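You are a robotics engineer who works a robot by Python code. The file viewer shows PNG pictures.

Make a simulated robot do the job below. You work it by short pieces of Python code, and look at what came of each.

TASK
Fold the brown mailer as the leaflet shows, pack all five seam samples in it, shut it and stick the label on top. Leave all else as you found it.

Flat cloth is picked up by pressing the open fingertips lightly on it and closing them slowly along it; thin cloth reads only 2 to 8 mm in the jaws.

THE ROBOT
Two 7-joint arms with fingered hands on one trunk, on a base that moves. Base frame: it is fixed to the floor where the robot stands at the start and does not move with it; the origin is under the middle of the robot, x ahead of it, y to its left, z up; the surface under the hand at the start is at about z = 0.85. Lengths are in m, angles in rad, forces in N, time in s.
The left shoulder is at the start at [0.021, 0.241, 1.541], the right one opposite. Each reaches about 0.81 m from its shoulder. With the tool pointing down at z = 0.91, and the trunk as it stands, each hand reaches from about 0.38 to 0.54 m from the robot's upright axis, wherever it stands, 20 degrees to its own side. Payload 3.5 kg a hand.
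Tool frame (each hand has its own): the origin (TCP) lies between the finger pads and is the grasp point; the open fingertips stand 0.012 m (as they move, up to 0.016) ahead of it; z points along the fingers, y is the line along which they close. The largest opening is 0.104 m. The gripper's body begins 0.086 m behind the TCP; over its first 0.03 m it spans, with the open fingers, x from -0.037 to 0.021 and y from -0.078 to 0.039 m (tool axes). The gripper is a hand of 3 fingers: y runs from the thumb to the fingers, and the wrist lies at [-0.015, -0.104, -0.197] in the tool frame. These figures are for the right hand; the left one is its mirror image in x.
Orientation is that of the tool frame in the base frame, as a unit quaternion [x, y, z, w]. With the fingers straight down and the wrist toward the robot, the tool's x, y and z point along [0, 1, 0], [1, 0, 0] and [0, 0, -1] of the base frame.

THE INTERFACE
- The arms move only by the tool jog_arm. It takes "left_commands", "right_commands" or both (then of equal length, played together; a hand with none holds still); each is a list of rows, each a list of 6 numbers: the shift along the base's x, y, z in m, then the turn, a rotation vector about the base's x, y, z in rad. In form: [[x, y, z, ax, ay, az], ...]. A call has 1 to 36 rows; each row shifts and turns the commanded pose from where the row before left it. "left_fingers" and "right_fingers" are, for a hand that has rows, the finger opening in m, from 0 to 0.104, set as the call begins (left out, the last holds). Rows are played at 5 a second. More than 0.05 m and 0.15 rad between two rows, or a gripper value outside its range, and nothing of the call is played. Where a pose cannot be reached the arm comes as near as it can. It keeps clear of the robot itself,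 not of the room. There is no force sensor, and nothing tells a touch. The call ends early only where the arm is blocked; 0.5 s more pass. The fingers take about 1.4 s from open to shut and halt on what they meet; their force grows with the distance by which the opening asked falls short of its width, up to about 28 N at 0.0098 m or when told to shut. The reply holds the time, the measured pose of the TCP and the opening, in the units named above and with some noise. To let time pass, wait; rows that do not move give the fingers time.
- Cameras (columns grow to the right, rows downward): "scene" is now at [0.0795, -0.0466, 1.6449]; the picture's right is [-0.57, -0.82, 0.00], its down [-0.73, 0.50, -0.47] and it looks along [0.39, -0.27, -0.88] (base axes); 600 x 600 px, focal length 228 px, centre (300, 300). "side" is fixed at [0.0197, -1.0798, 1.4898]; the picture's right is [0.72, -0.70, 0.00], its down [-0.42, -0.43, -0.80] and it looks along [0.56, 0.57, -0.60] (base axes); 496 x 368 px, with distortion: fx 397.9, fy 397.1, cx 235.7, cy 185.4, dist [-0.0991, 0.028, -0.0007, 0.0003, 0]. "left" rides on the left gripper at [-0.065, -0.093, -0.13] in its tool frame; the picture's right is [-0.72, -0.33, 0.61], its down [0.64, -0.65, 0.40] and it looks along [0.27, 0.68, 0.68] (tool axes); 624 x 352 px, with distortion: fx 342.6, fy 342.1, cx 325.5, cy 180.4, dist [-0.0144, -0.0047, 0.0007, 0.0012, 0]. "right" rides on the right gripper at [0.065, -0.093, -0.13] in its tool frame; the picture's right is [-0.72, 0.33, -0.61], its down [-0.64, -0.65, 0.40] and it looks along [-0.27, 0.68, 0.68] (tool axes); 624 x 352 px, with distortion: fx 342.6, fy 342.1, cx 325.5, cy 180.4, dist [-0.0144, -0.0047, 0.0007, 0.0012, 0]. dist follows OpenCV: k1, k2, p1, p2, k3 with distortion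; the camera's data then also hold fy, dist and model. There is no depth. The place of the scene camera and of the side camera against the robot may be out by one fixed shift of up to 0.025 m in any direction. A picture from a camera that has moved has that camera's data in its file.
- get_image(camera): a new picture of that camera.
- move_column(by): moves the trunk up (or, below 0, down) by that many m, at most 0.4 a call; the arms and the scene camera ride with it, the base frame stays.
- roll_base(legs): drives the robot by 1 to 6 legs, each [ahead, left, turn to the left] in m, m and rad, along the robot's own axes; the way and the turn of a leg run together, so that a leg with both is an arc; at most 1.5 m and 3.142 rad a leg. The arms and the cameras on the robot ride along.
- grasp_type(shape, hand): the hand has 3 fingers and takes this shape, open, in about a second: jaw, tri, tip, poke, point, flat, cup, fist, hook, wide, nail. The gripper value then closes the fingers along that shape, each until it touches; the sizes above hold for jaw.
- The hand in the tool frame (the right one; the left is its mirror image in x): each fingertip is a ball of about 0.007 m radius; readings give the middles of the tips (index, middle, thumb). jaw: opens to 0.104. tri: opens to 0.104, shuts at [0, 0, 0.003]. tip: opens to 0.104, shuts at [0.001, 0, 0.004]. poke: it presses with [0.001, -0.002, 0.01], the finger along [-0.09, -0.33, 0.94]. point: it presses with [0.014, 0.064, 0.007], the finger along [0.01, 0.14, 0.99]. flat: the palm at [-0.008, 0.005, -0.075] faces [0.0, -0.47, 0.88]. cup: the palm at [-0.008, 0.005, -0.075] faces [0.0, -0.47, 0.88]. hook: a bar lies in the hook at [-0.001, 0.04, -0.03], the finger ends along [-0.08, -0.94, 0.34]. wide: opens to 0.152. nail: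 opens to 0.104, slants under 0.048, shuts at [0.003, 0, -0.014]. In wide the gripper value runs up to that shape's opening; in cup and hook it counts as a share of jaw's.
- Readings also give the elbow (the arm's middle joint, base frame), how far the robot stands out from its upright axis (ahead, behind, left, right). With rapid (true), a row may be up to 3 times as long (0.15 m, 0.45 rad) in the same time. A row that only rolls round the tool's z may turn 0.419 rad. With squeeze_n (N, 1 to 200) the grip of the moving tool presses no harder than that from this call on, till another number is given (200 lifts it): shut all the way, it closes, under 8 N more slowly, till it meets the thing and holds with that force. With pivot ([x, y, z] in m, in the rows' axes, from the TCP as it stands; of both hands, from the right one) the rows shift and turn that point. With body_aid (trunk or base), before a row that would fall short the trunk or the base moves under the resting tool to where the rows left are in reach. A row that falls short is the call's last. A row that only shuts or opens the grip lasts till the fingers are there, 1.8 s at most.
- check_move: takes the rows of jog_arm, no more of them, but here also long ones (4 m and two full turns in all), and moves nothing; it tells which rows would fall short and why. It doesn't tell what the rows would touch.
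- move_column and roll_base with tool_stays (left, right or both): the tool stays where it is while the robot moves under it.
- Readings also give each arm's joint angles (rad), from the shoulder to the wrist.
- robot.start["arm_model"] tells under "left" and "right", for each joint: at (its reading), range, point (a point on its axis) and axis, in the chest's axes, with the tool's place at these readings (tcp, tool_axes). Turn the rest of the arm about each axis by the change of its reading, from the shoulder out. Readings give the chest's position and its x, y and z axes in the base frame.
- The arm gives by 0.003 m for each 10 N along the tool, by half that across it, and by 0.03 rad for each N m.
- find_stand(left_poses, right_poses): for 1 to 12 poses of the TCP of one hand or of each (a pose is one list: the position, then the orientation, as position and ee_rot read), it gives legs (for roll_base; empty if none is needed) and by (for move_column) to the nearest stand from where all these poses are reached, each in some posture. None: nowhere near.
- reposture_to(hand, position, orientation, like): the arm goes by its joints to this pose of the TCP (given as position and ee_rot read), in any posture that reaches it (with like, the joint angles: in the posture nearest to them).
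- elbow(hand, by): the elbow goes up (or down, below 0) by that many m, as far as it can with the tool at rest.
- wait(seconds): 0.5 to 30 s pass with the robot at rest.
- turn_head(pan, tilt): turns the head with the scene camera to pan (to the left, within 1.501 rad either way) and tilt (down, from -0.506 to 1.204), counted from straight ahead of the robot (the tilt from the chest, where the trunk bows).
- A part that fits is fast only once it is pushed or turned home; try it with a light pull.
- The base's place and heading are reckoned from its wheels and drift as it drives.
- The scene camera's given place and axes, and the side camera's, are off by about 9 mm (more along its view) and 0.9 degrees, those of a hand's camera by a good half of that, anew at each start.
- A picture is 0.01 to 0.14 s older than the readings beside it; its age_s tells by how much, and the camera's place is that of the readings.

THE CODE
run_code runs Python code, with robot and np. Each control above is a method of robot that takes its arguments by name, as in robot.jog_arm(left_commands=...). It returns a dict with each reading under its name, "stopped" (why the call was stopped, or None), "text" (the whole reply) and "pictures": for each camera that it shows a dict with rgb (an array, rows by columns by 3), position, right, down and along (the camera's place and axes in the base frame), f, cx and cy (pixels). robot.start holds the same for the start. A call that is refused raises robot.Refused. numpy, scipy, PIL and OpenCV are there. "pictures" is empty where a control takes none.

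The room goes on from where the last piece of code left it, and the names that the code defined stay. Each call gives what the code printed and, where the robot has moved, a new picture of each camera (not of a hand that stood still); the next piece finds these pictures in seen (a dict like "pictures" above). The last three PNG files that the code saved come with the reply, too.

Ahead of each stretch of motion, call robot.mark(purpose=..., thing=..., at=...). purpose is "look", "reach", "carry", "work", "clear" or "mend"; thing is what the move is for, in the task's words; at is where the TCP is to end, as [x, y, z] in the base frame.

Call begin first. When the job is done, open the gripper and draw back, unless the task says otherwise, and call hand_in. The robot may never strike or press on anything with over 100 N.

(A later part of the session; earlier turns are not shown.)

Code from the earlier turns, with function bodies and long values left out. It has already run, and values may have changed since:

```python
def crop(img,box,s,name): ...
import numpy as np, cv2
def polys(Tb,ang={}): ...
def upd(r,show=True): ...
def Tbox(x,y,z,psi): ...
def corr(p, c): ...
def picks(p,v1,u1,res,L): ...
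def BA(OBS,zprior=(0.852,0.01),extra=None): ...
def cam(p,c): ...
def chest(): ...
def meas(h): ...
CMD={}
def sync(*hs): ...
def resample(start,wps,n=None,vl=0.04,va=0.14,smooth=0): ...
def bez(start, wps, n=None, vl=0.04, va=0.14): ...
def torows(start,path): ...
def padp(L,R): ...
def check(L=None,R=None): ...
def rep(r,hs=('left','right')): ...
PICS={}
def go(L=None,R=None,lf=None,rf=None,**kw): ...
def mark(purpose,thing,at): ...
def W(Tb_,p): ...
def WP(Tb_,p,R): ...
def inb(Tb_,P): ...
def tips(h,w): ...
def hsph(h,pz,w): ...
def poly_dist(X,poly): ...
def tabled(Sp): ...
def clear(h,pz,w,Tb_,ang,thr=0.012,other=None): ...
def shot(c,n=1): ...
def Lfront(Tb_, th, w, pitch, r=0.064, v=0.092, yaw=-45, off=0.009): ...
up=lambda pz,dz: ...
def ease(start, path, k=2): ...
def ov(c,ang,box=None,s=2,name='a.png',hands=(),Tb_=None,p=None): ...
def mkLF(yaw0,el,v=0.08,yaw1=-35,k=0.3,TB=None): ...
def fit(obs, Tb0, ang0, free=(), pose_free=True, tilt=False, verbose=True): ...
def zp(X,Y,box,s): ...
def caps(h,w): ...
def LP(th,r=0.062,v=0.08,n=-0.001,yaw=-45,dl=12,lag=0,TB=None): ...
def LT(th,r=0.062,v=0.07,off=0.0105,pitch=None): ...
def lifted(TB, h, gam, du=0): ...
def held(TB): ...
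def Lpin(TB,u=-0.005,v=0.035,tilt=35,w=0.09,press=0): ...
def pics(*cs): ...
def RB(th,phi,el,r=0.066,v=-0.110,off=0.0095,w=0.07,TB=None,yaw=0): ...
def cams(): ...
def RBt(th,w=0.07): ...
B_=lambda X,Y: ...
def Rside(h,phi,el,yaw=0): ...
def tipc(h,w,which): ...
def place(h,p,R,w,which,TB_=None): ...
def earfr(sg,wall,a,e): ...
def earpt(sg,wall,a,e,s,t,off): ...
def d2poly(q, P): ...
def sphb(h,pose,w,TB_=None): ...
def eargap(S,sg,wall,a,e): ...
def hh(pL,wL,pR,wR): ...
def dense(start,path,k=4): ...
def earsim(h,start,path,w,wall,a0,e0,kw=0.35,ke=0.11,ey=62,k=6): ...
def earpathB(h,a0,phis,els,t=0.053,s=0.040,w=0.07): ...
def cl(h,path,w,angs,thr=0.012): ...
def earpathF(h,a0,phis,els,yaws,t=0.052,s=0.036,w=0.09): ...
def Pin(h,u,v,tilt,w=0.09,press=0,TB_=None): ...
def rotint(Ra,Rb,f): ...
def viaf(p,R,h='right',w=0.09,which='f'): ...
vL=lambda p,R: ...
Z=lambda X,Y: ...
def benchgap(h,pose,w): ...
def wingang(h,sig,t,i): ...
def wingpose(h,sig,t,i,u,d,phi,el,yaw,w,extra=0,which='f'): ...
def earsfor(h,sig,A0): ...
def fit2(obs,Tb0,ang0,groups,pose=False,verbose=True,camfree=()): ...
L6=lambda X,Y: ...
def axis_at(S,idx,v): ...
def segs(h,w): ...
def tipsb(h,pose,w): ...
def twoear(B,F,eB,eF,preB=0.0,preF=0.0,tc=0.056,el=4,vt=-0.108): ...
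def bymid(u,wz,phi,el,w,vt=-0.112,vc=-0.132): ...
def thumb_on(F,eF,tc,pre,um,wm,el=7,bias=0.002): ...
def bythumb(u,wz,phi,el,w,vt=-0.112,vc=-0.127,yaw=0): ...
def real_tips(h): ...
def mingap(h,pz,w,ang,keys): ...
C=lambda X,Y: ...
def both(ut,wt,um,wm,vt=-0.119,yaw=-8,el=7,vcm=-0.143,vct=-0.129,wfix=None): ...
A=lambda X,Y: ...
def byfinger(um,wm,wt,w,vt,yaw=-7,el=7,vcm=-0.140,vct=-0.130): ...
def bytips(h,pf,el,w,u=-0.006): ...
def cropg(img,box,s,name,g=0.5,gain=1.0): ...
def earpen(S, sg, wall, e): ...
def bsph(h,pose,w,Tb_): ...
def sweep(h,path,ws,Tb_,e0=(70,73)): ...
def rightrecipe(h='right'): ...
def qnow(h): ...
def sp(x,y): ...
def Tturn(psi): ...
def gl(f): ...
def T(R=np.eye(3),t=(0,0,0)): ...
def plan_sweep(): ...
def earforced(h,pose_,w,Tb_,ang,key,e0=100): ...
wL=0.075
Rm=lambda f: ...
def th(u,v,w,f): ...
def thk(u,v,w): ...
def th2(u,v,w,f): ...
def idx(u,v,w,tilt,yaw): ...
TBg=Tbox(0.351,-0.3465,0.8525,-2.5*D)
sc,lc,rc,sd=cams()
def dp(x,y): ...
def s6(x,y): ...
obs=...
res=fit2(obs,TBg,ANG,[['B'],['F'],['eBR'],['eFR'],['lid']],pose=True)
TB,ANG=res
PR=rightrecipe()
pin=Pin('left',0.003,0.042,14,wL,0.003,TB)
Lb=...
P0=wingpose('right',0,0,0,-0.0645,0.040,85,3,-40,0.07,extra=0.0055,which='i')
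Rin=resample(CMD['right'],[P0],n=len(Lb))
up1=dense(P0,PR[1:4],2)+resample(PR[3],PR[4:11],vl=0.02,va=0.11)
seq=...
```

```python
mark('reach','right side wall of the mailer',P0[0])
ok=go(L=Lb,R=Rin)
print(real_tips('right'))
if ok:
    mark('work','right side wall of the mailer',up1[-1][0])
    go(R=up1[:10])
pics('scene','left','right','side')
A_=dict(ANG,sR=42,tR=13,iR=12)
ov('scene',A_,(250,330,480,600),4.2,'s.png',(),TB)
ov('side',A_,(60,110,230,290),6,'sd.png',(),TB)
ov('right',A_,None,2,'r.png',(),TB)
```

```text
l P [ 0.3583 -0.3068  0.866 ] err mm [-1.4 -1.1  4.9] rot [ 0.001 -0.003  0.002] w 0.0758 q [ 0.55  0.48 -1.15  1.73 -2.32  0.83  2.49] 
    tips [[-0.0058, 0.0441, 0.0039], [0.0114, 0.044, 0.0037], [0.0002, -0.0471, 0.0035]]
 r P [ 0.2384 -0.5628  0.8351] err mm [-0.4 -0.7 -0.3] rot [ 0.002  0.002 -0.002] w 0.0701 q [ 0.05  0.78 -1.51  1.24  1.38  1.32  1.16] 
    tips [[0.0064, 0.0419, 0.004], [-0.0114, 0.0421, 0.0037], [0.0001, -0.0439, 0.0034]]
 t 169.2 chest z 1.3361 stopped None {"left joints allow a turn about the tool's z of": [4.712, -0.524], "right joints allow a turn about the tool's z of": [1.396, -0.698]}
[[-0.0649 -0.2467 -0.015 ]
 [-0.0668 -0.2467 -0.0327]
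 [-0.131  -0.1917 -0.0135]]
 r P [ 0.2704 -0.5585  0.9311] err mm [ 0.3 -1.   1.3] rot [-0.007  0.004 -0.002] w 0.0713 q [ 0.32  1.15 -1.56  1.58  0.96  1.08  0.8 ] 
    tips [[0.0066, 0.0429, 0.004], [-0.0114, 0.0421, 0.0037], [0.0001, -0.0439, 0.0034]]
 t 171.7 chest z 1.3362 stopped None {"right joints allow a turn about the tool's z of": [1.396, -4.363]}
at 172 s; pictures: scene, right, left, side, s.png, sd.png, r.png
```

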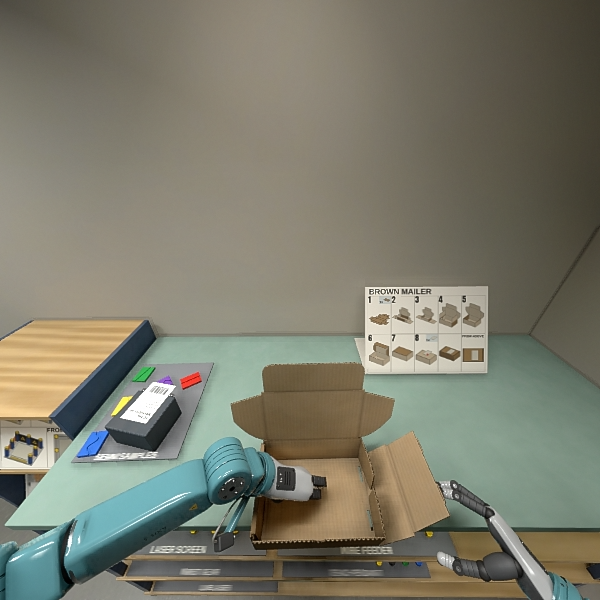

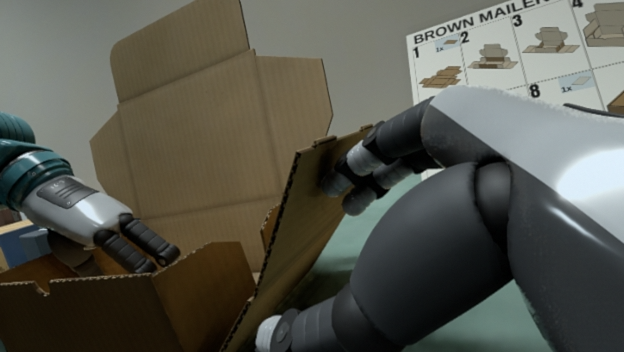

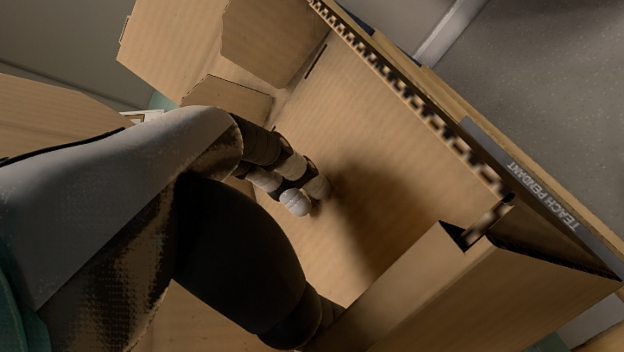

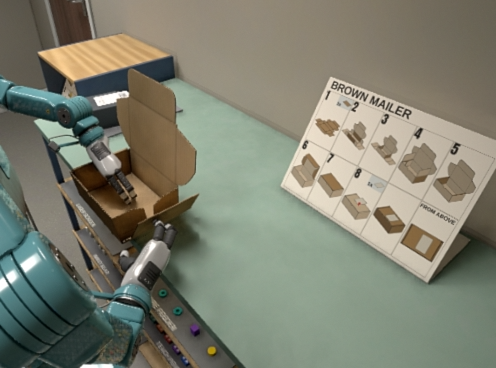

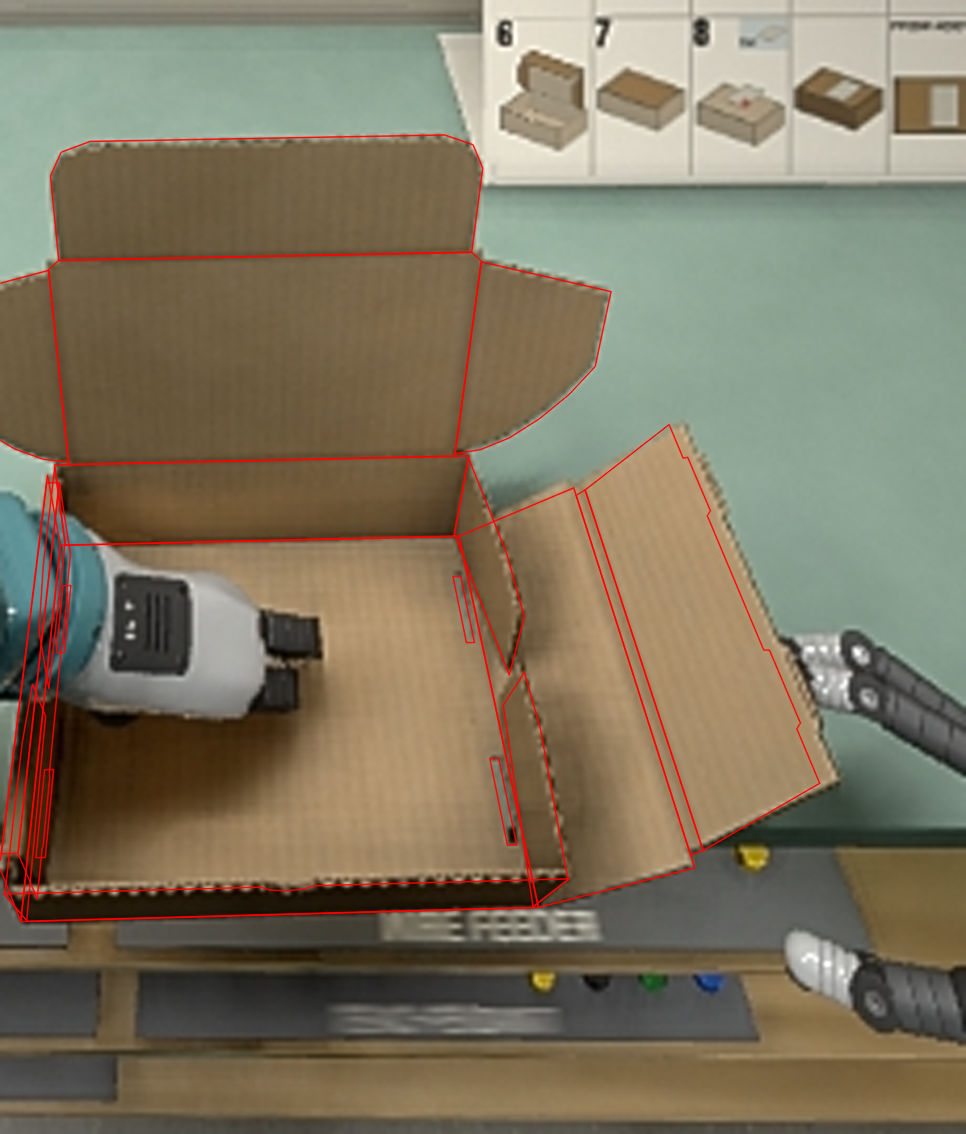

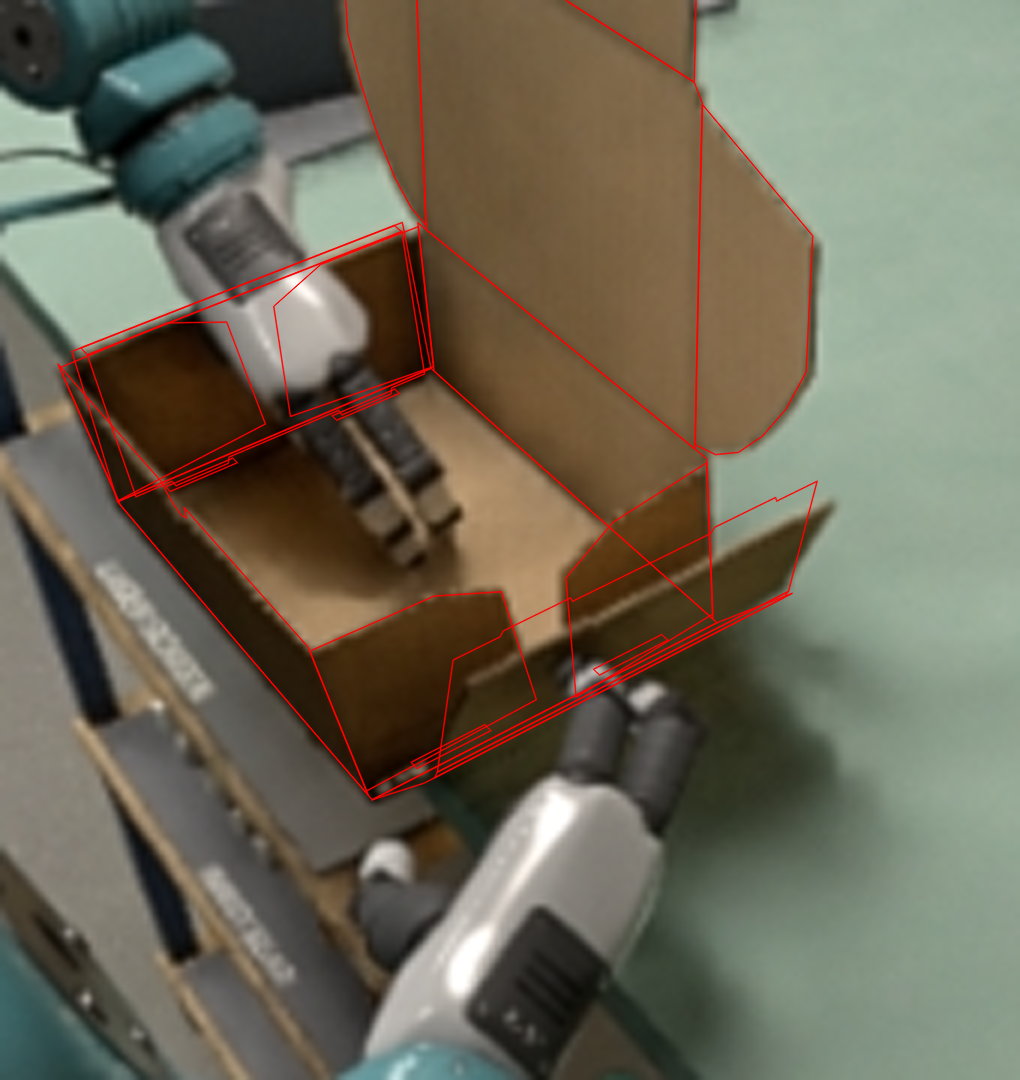

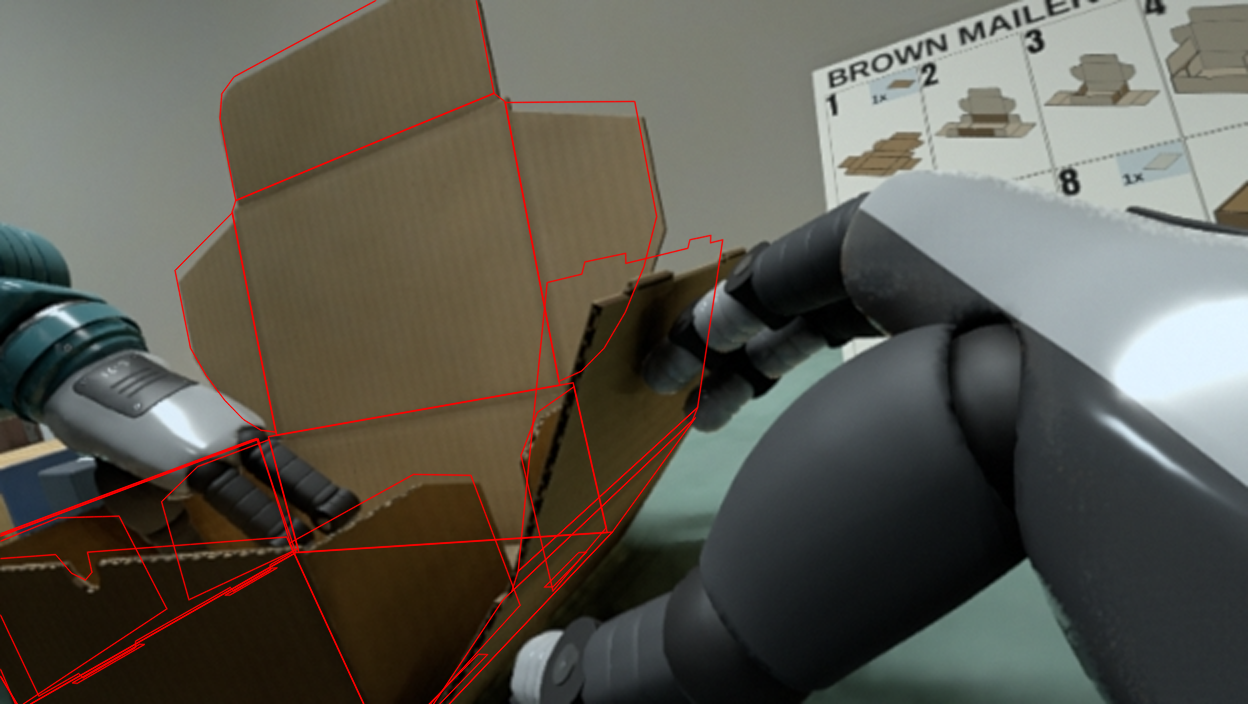

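```python
go(R=up1[10:])
pics('scene','left','right','side')
A_=dict(ANG,sR=89,tR=26,iR=24,eBR=90,eFR=90)
ov('scene',A_,(250,330,480,600),4.2,'s.png',(),TB)
ov('side',A_,(60,110,230,290),6,'sd.png',(),TB)
ov('left',A_,None,2,'l.png',(),TB)
print(real_tips('right'))
```

```text
r P [ 0.3246 -0.464   0.9481] err mm [-0.8 -1.7 -0.7] rot [-0.002 -0.002 -0.004] w 0.0695 q [ 0.84  0.97 -1.68  1.49  0.17  0.91  0.78] 
    tips [[0.0066, 0.0429, 0.004], [-0.0108, 0.0416, 0.0027], [0.0001, -0.0439, 0.0034]]
 t 174.2 chest z 1.3358 stopped None {"right joints allow a turn about the tool's z of": [1.047, -4.189]}
[[-0.0163 -0.0878  0.1261]
 [ 0.0003 -0.0925  0.1231]
 [-0.0305 -0.1433  0.0607]]
at 174 s; pictures: scene, right, side, s.png, sd.png, l.png
```

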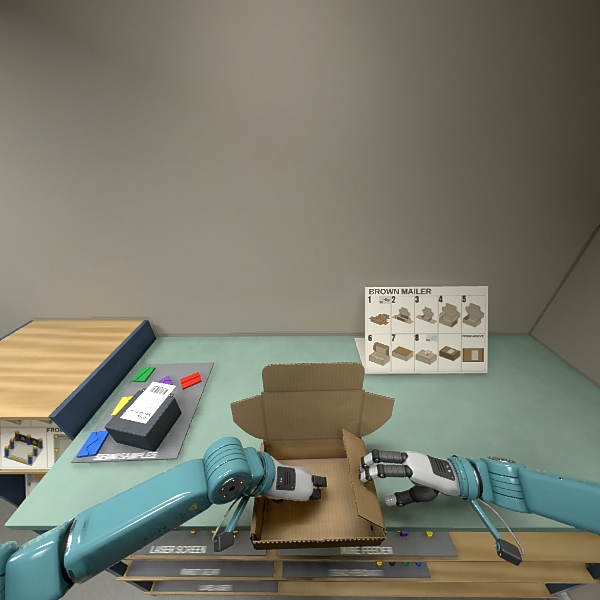

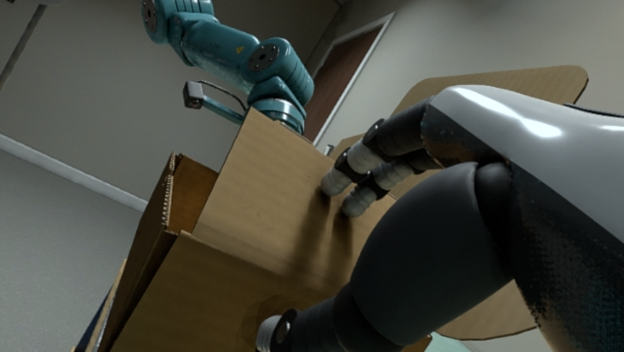

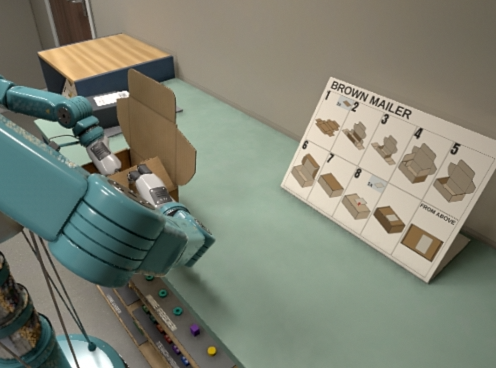

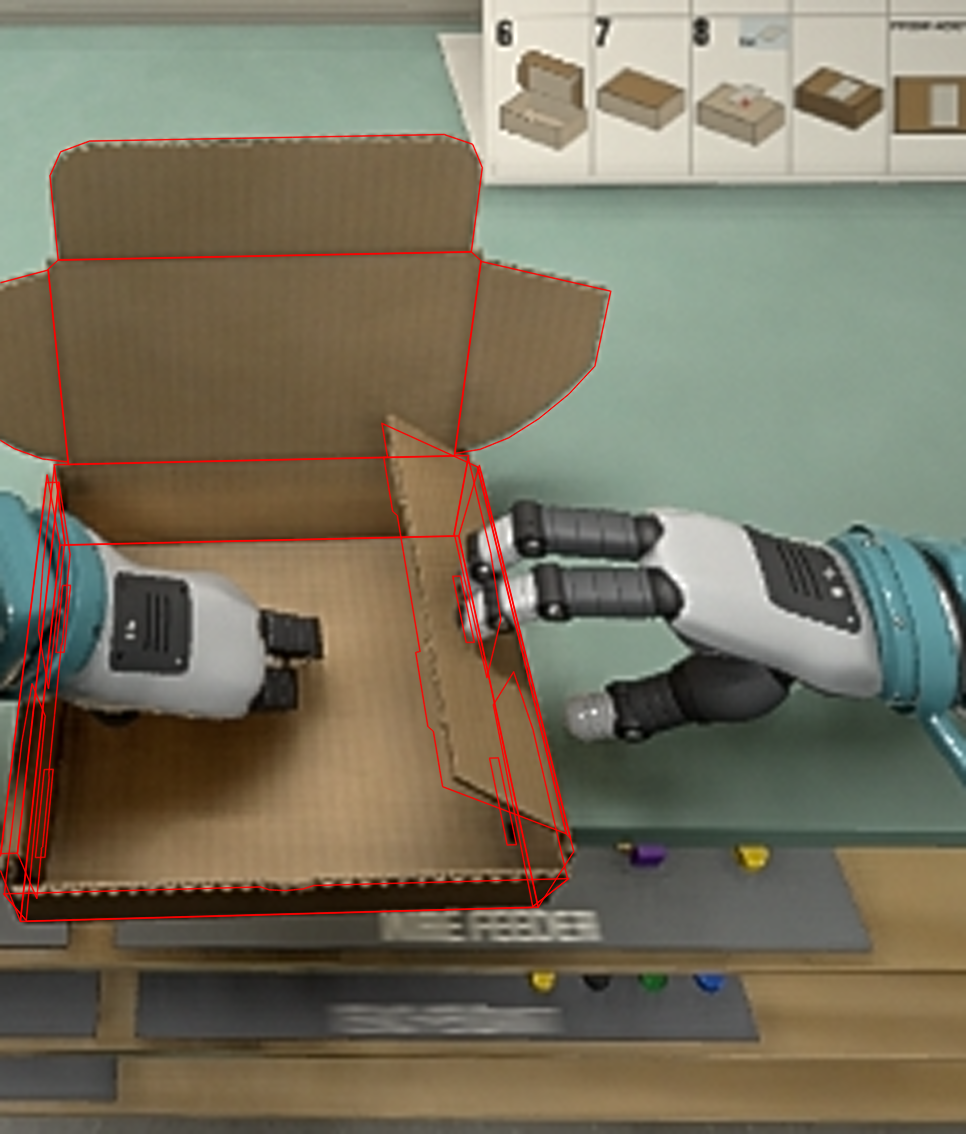

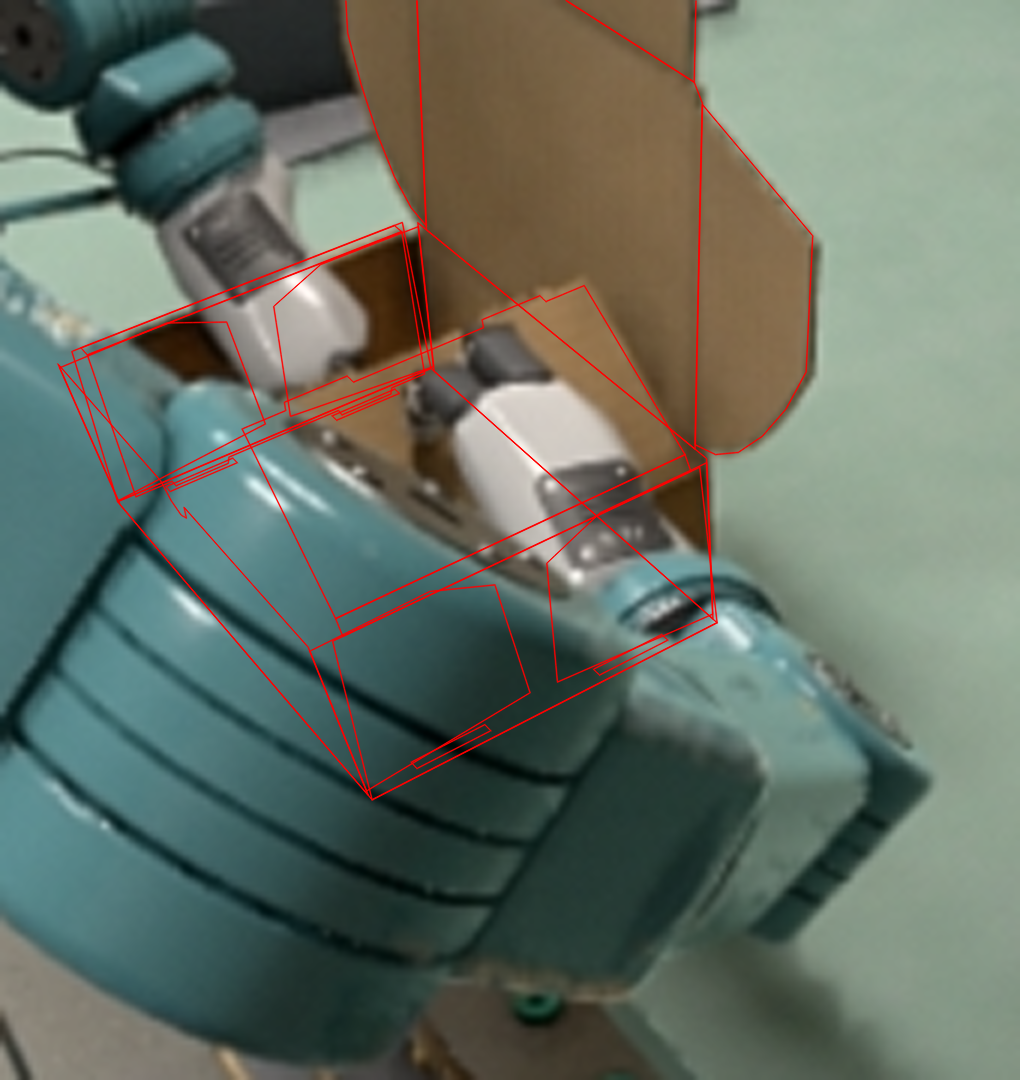

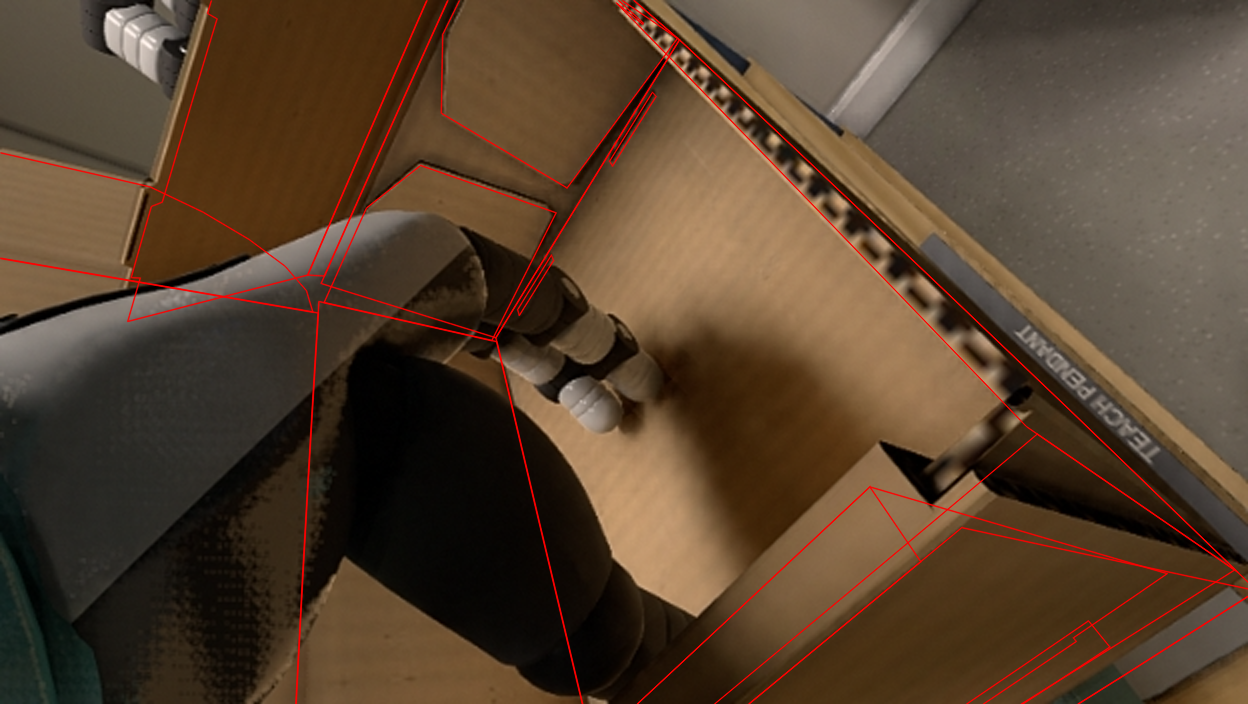

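```python
roll1=resample(CMD['right'],PR[11:14],vl=0.008,va=0.09)
print(len(roll1))
for p in [CMD['right']]+PR[11:14]: print(np.round(tipsb('right',p,0.06),4).tolist(),np.round(inb(TB,p[0]),4))
roll2=[bytips('right',pf,el,0.036) for pf,el in [((.0735,.077),60),((.075,.070),64),((.0775,.063),69),((.081,.056),73)]]
for p in roll2: print(np.round(tipsb('right',p,0.036),4).tolist(),np.round(inb(TB,p[0]),4),'hh %.3f'%hh(pin,wL,p,0.036))
roll3=[WP(TB,np.array([-0.006,-v,w]),Rside('right',180,el)) for v,w,el in [(.1065,.0485,77),(.110,.044,81),(.113,.039,85),(.1145,.035,88)]]
for p,w_ in zip(roll3,[0.03,0.024,0.02,0.018]): print(np.round(tipsb('right',p,w_),4).tolist(),'hh %.3f'%hh(pin,wL,p,w_))
print(check(R=roll1+roll2+roll3+[WP(TB,np.array([-0.006,-0.115,0.038]),Rside('right',180,el)) for el in (81,74,66)]))
```

```text
6
[[-0.0164, -0.0898, 0.1224], [0.0001, -0.0926, 0.1195], [-0.0283, -0.1382, 0.066]] [-0.0194 -0.1169  0.0963]
[[-0.0145, -0.0816, 0.1101], [0.0025, -0.0816, 0.1101], [-0.0085, -0.1388, 0.0616]] [-0.0085 -0.1121  0.0888]
[[-0.0145, -0.0753, 0.0991], [0.0025, -0.0753, 0.0991], [-0.0085, -0.135, 0.0537]] [-0.0085 -0.1069  0.0795]
[[-0.0145, -0.0722, 0.087], [0.0025, -0.0722, 0.087], [-0.0085, -0.1342, 0.0448]] [-0.0085 -0.1048  0.069 ]
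[[-0.0145, -0.0735, 0.077], [0.0025, -0.0735, 0.077], [-0.0085, -0.1182, 0.0524]] [-0.0085 -0.0972  0.068 ] hh 0.049
[[-0.0145, -0.075, 0.07], [0.0025, -0.075, 0.07], [-0.0085, -0.1213, 0.0485]] [-0.0085 -0.0992  0.0626] hh 0.048
[[-0.0145, -0.0775, 0.063], [0.0025, -0.0775, 0.063], [-0.0085, -0.1255, 0.0457]] [-0.0085 -0.1023  0.0578] hh 0.047
[[-0.0145, -0.081, 0.056], [0.0025, -0.081, 0.056], [-0.0085, -0.1301, 0.042]] [-0.0085 -0.1061  0.0525] hh 0.046
[[-0.012, -0.0842, 0.0496], [0.005, -0.0842, 0.0496], [-0.006, -0.1282, 0.0404]] hh 0.045
[[-0.012, -0.0906, 0.043], [0.005, -0.0906, 0.043], [-0.006, -0.1293, 0.0379]] hh 0.047
[[-0.012, -0.0957, 0.0365], [0.005, -0.0957, 0.0365], [-0.006, -0.1307, 0.0344]] hh 0.045
[[-0.012, -0.0984, 0.0316], [0.005, -0.0984, 0.0316], [-0.006, -0.1314, 0.0314]] hh 0.043
check(17 rows/1): every row is in reach
True
at 174 s; pictures: scene, side
```

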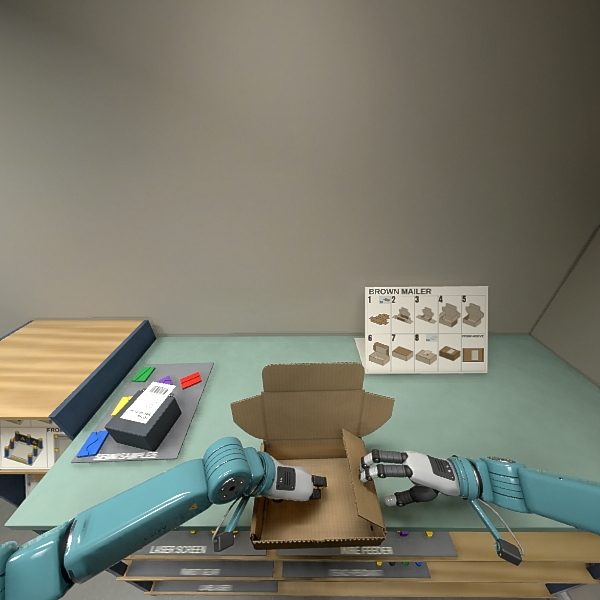

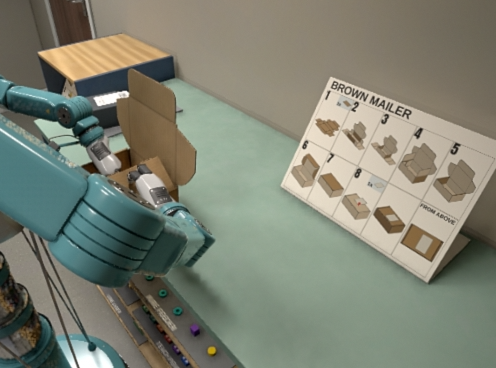

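```python
mark('work','right inner wall of the mailer',roll3[-1][0])
go(R=roll1,rf=0.06,squeeze_n=8)
pics('scene','left','right','side')
A_=dict(ANG,sR=90,tR=50,iR=49,eBR=90,eFR=90)
ov('scene',A_,(250,330,480,600),4.2,'s.png',(),TB)
ov('right',A_,None,2,'r.png',(),TB)
ov('left',A_,None,2,'l.png',(),TB)
print(real_tips('right'))
```

```text
r P [ 0.3368 -0.4513  0.923 ] err mm [-0.2 -0.4  1.5] rot [ 0.001 -0.003 -0.001] w 0.0612 q [ 1.02  0.9  -1.81  1.5  -0.12  0.76  0.88] 
    tips [[0.0058, 0.0383, 0.004], [-0.011, 0.0368, 0.0037], [-0.0001, -0.038, 0.0025]]
 t 176.0 chest z 1.3358 stopped None {"right joints allow a turn about the tool's z of": [3.84, -4.014]}
[[-0.0145 -0.0715  0.0892]
 [ 0.0023 -0.073   0.0886]
 [-0.0086 -0.1349  0.0466]]
at 176 s; pictures: scene, right, left, side, s.png, r.png, l.png
```

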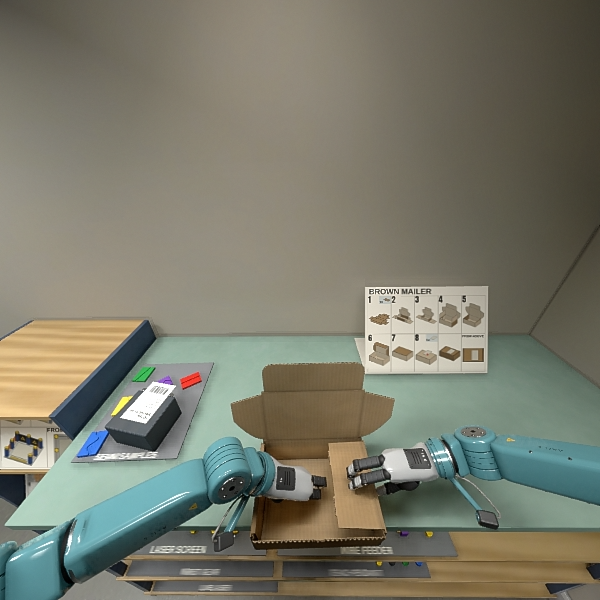

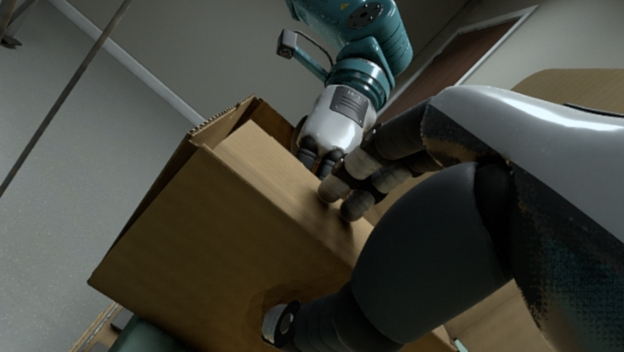

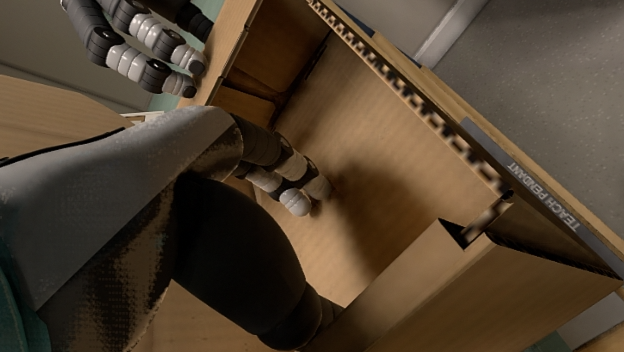

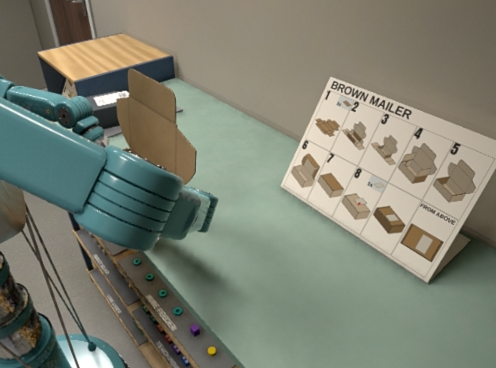

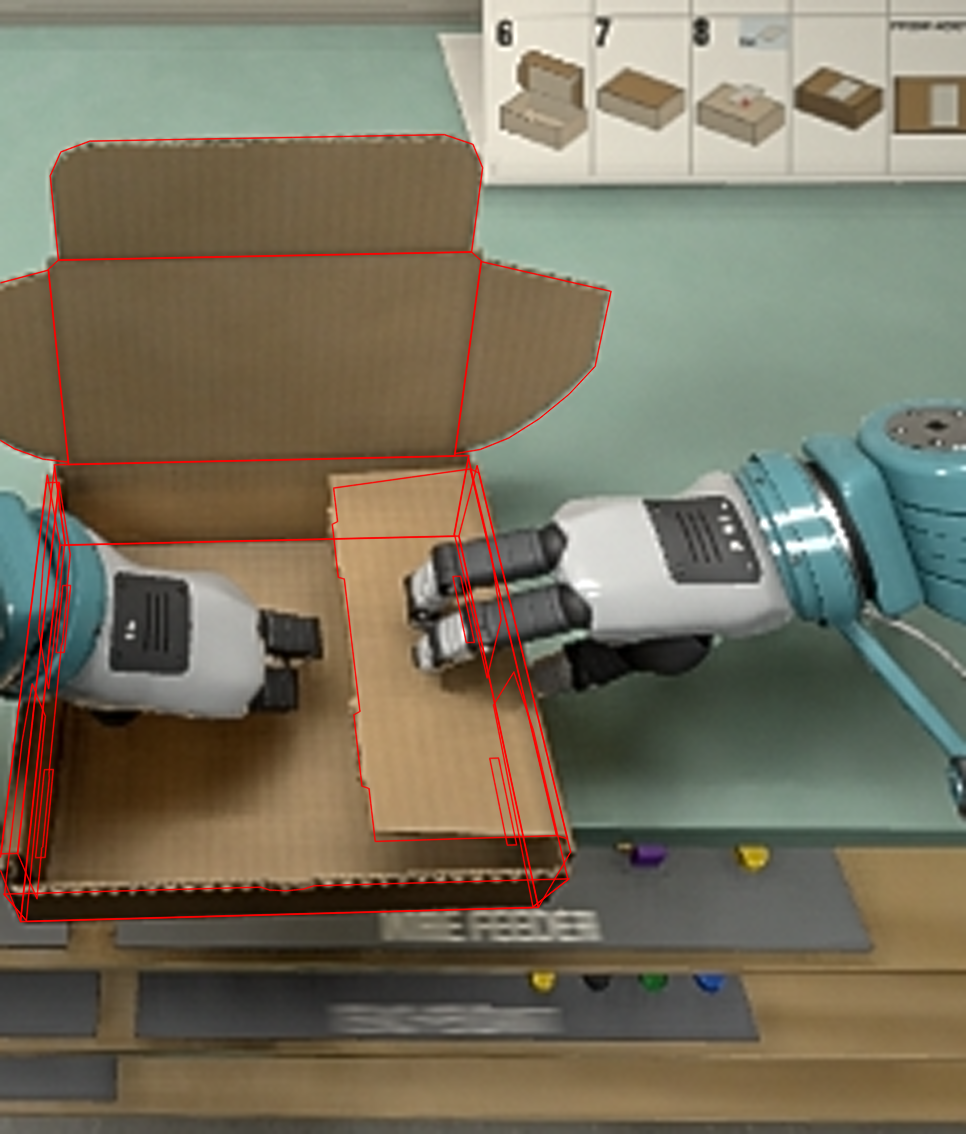

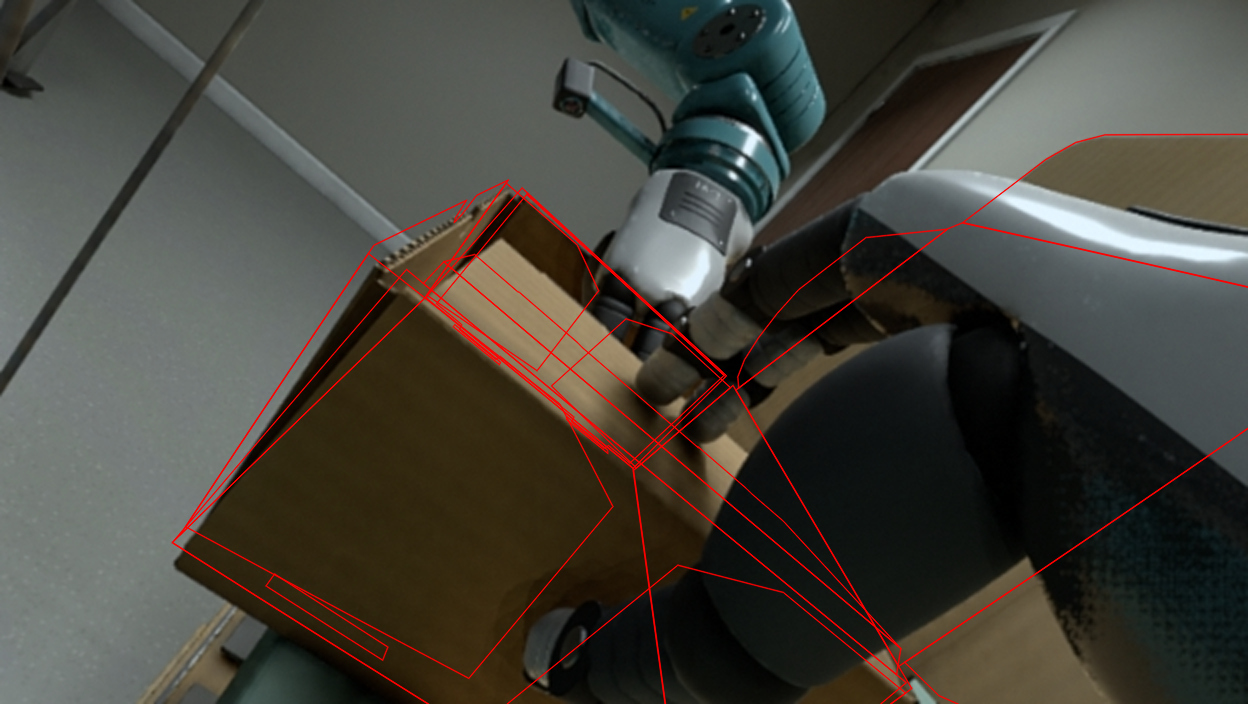

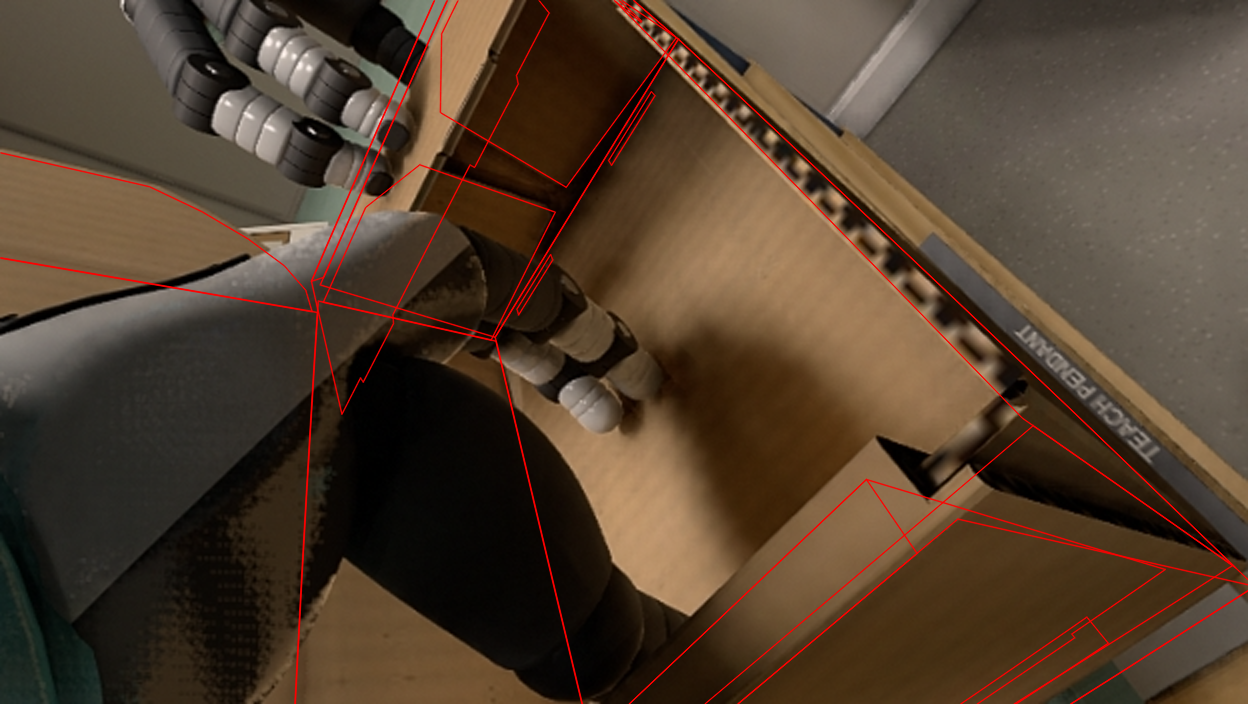

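```python
ra=[bytips('right',pf,el,0.048) for pf,el in [((.0725,.082),57),((.0735,.077),60),((.075,.070),64)]]
rb=[bytips('right',pf,el,0.038) for pf,el in [((.0775,.063),69),((.081,.056),73),((.083,.052),75)]]
for p in ra: print(np.round(tipsb('right',p,0.048),4).tolist())
for p in rb: print(np.round(tipsb('right',p,0.038),4).tolist())
if check(R=ra+rb):
    ok=go(R=ra,rf=0.048,squeeze_n=12)
    print(real_tips('right'))
    pics('scene','left','right','side')
    A_=dict(ANG,sR=90,tR=60,iR=60,eBR=90,eFR=90)
    ov('scene',A_,(250,330,480,600),4.2,'s.png',(),TB)
    ov('left',A_,None,2,'l.png',(),TB)
```

```text
[[-0.0145, -0.0725, 0.082], [0.0025, -0.0725, 0.082], [-0.0085, -0.1259, 0.0485]]
[[-0.0145, -0.0735, 0.077], [0.0025, -0.0735, 0.077], [-0.0085, -0.1286, 0.0464]]
[[-0.0145, -0.075, 0.07], [0.0025, -0.075, 0.07], [-0.0085, -0.1321, 0.0433]]
[[-0.0145, -0.0775, 0.063], [0.0025, -0.0775, 0.063], [-0.0085, -0.1273, 0.0449]]
[[-0.0145, -0.081, 0.056], [0.0025, -0.081, 0.056], [-0.0085, -0.132, 0.0415]]
[[-0.0145, -0.083, 0.052], [0.0025, -0.083, 0.052], [-0.0085, -0.1345, 0.0392]]
check(6 rows/1): every row is in reach
 r P [ 0.3372 -0.4516  0.9117] err mm [ 0.2 -0.9 -0.8] rot [ 0.    -0.005 -0.004] w 0.0492 q [ 1.14  0.89 -1.92  1.6  -0.23  0.59  1.02] 
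    tips [[0.0057, 0.0329, 0.0036], [-0.0111, 0.0353, 0.0039], [-0.0004, -0.0281, 0.0032]]
 t 177.1 chest z 1.3358 stopped None {"right joints allow a turn about the tool's z of": [3.665, -4.014]}
[[-0.0139 -0.0743  0.0704]
 [ 0.0029 -0.0721  0.0712]
 [-0.0079 -0.1293  0.044 ]]
at 177 s; pictures: scene, right, side, s.png, l.png
```

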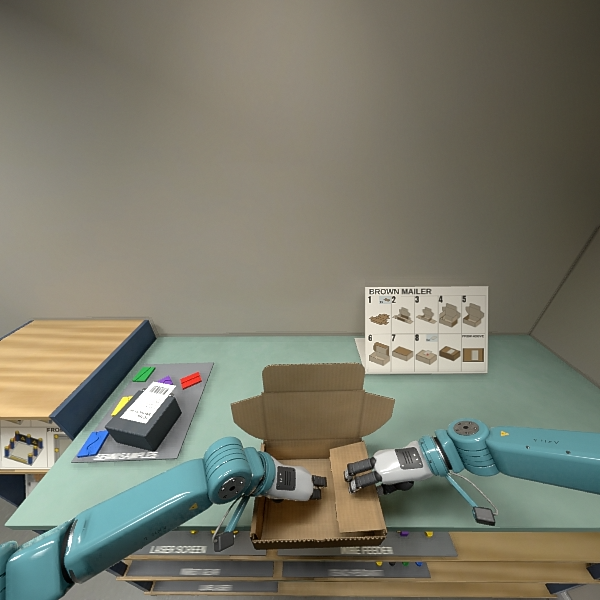

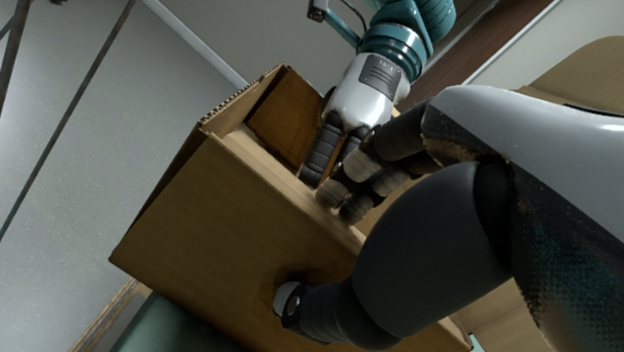

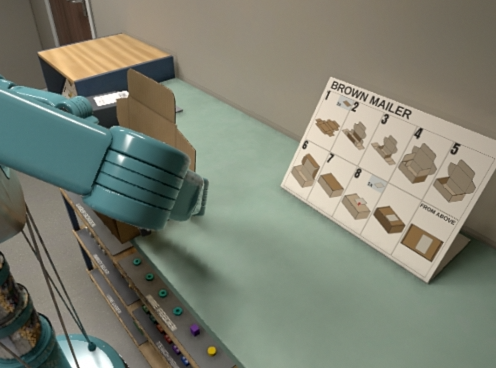

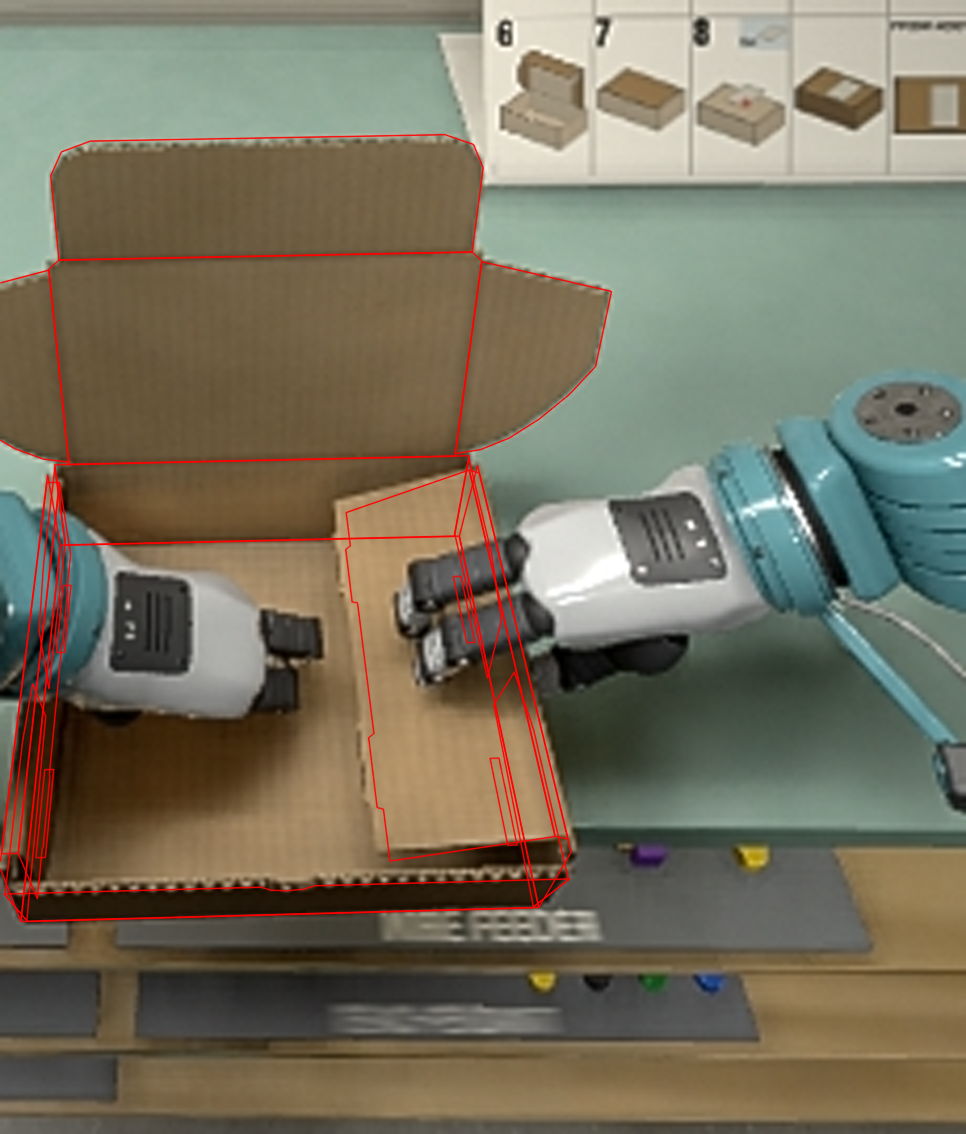

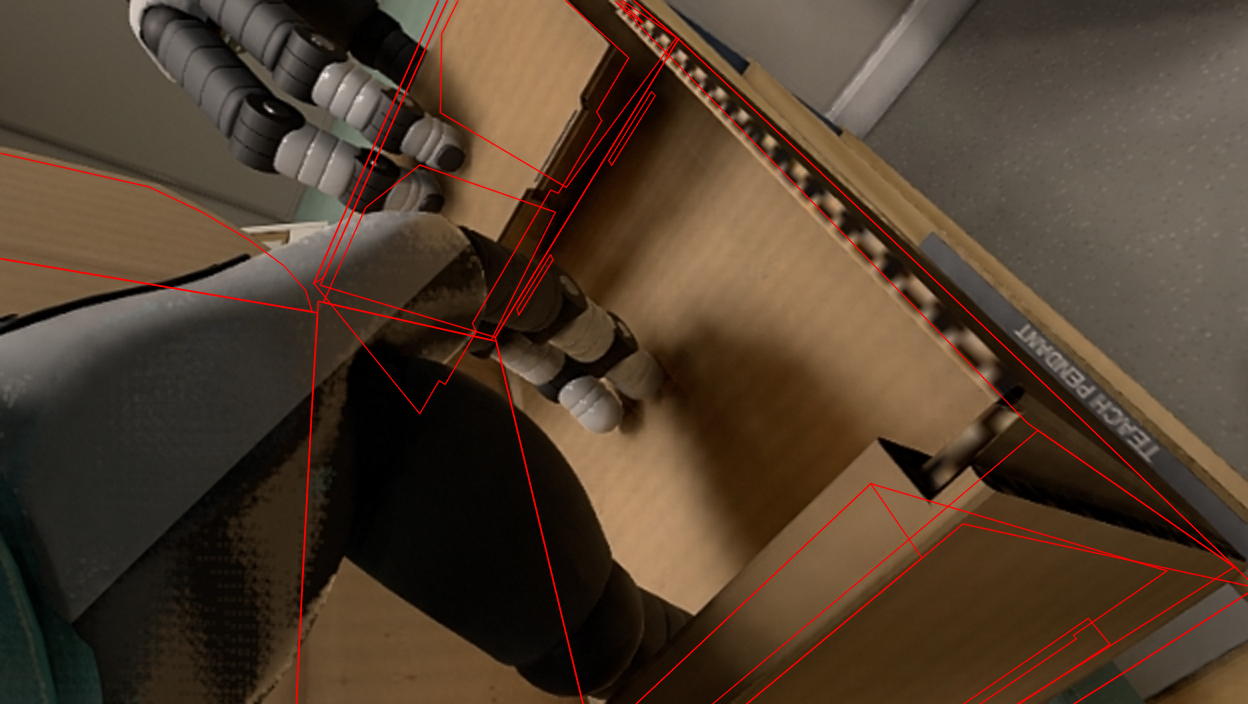

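```python
ok=go(R=rb[:2],rf=0.036,squeeze_n=12)
print(real_tips('right'))
roll3=[WP(TB,np.array([-0.006,-v,w]),Rside('right',180,el)) for v,w,el in [(.1075,.048,77),(.111,.043,81),(.1135,.038,85),(.1145,.035,88),(.1145,.035,88)]]
if ok:
    go(R=roll3,rf=0.0,squeeze_n=14)
    print(real_tips('right'))
pics('scene','left','right','side')
A_=dict(ANG,sR=90,tR=90,iR=90,eBR=90,eFR=90)
ov('scene',A_,(320,430,410,560),8,'s.png',(),TB)
ov('left',A_,(150,0,400,200),5,'l.png',(),TB)
```

```text
r P [ 0.3369 -0.454   0.9064] err mm [ 0.  -0.9  1.7] rot [-0.001  0.004 -0.004] w 0.0404 q [ 1.31  0.84 -2.11  1.67 -0.35  0.44  1.21] 
    tips [[0.0056, 0.0302, 0.004], [-0.0108, 0.031, 0.0043], [-0.0001, -0.0221, 0.0039]]
 t 178.1 chest z 1.3358 stopped None {"right joints allow a turn about the tool's z of": [3.491, -4.189]}
[[-0.0139 -0.0778  0.0589]
 [ 0.0025 -0.077   0.0588]
 [-0.0084 -0.1279  0.0437]]
 r P [ 0.3391 -0.4624  0.888 ] err mm [ 0.2 -1.6  0.5] rot [-0.005 -0.001  0.003] w 0.0277 q [ 1.58  0.62 -2.46  1.73 -0.42  0.21  1.48] 
    tips [[0.0065, 0.0214, 0.0035], [-0.0116, 0.0227, 0.004], [0.001, -0.0115, 0.0009]]
 t 179.6 chest z 1.3358 stopped None {"right joints allow a turn about the tool's z of": [3.142, -4.538]}
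[[-0.0123 -0.0946  0.0326]
 [ 0.0058 -0.0933  0.0322]
 [-0.0067 -0.1276  0.0343]]
at 180 s; pictures: scene, right, side, s.png, l.png
```

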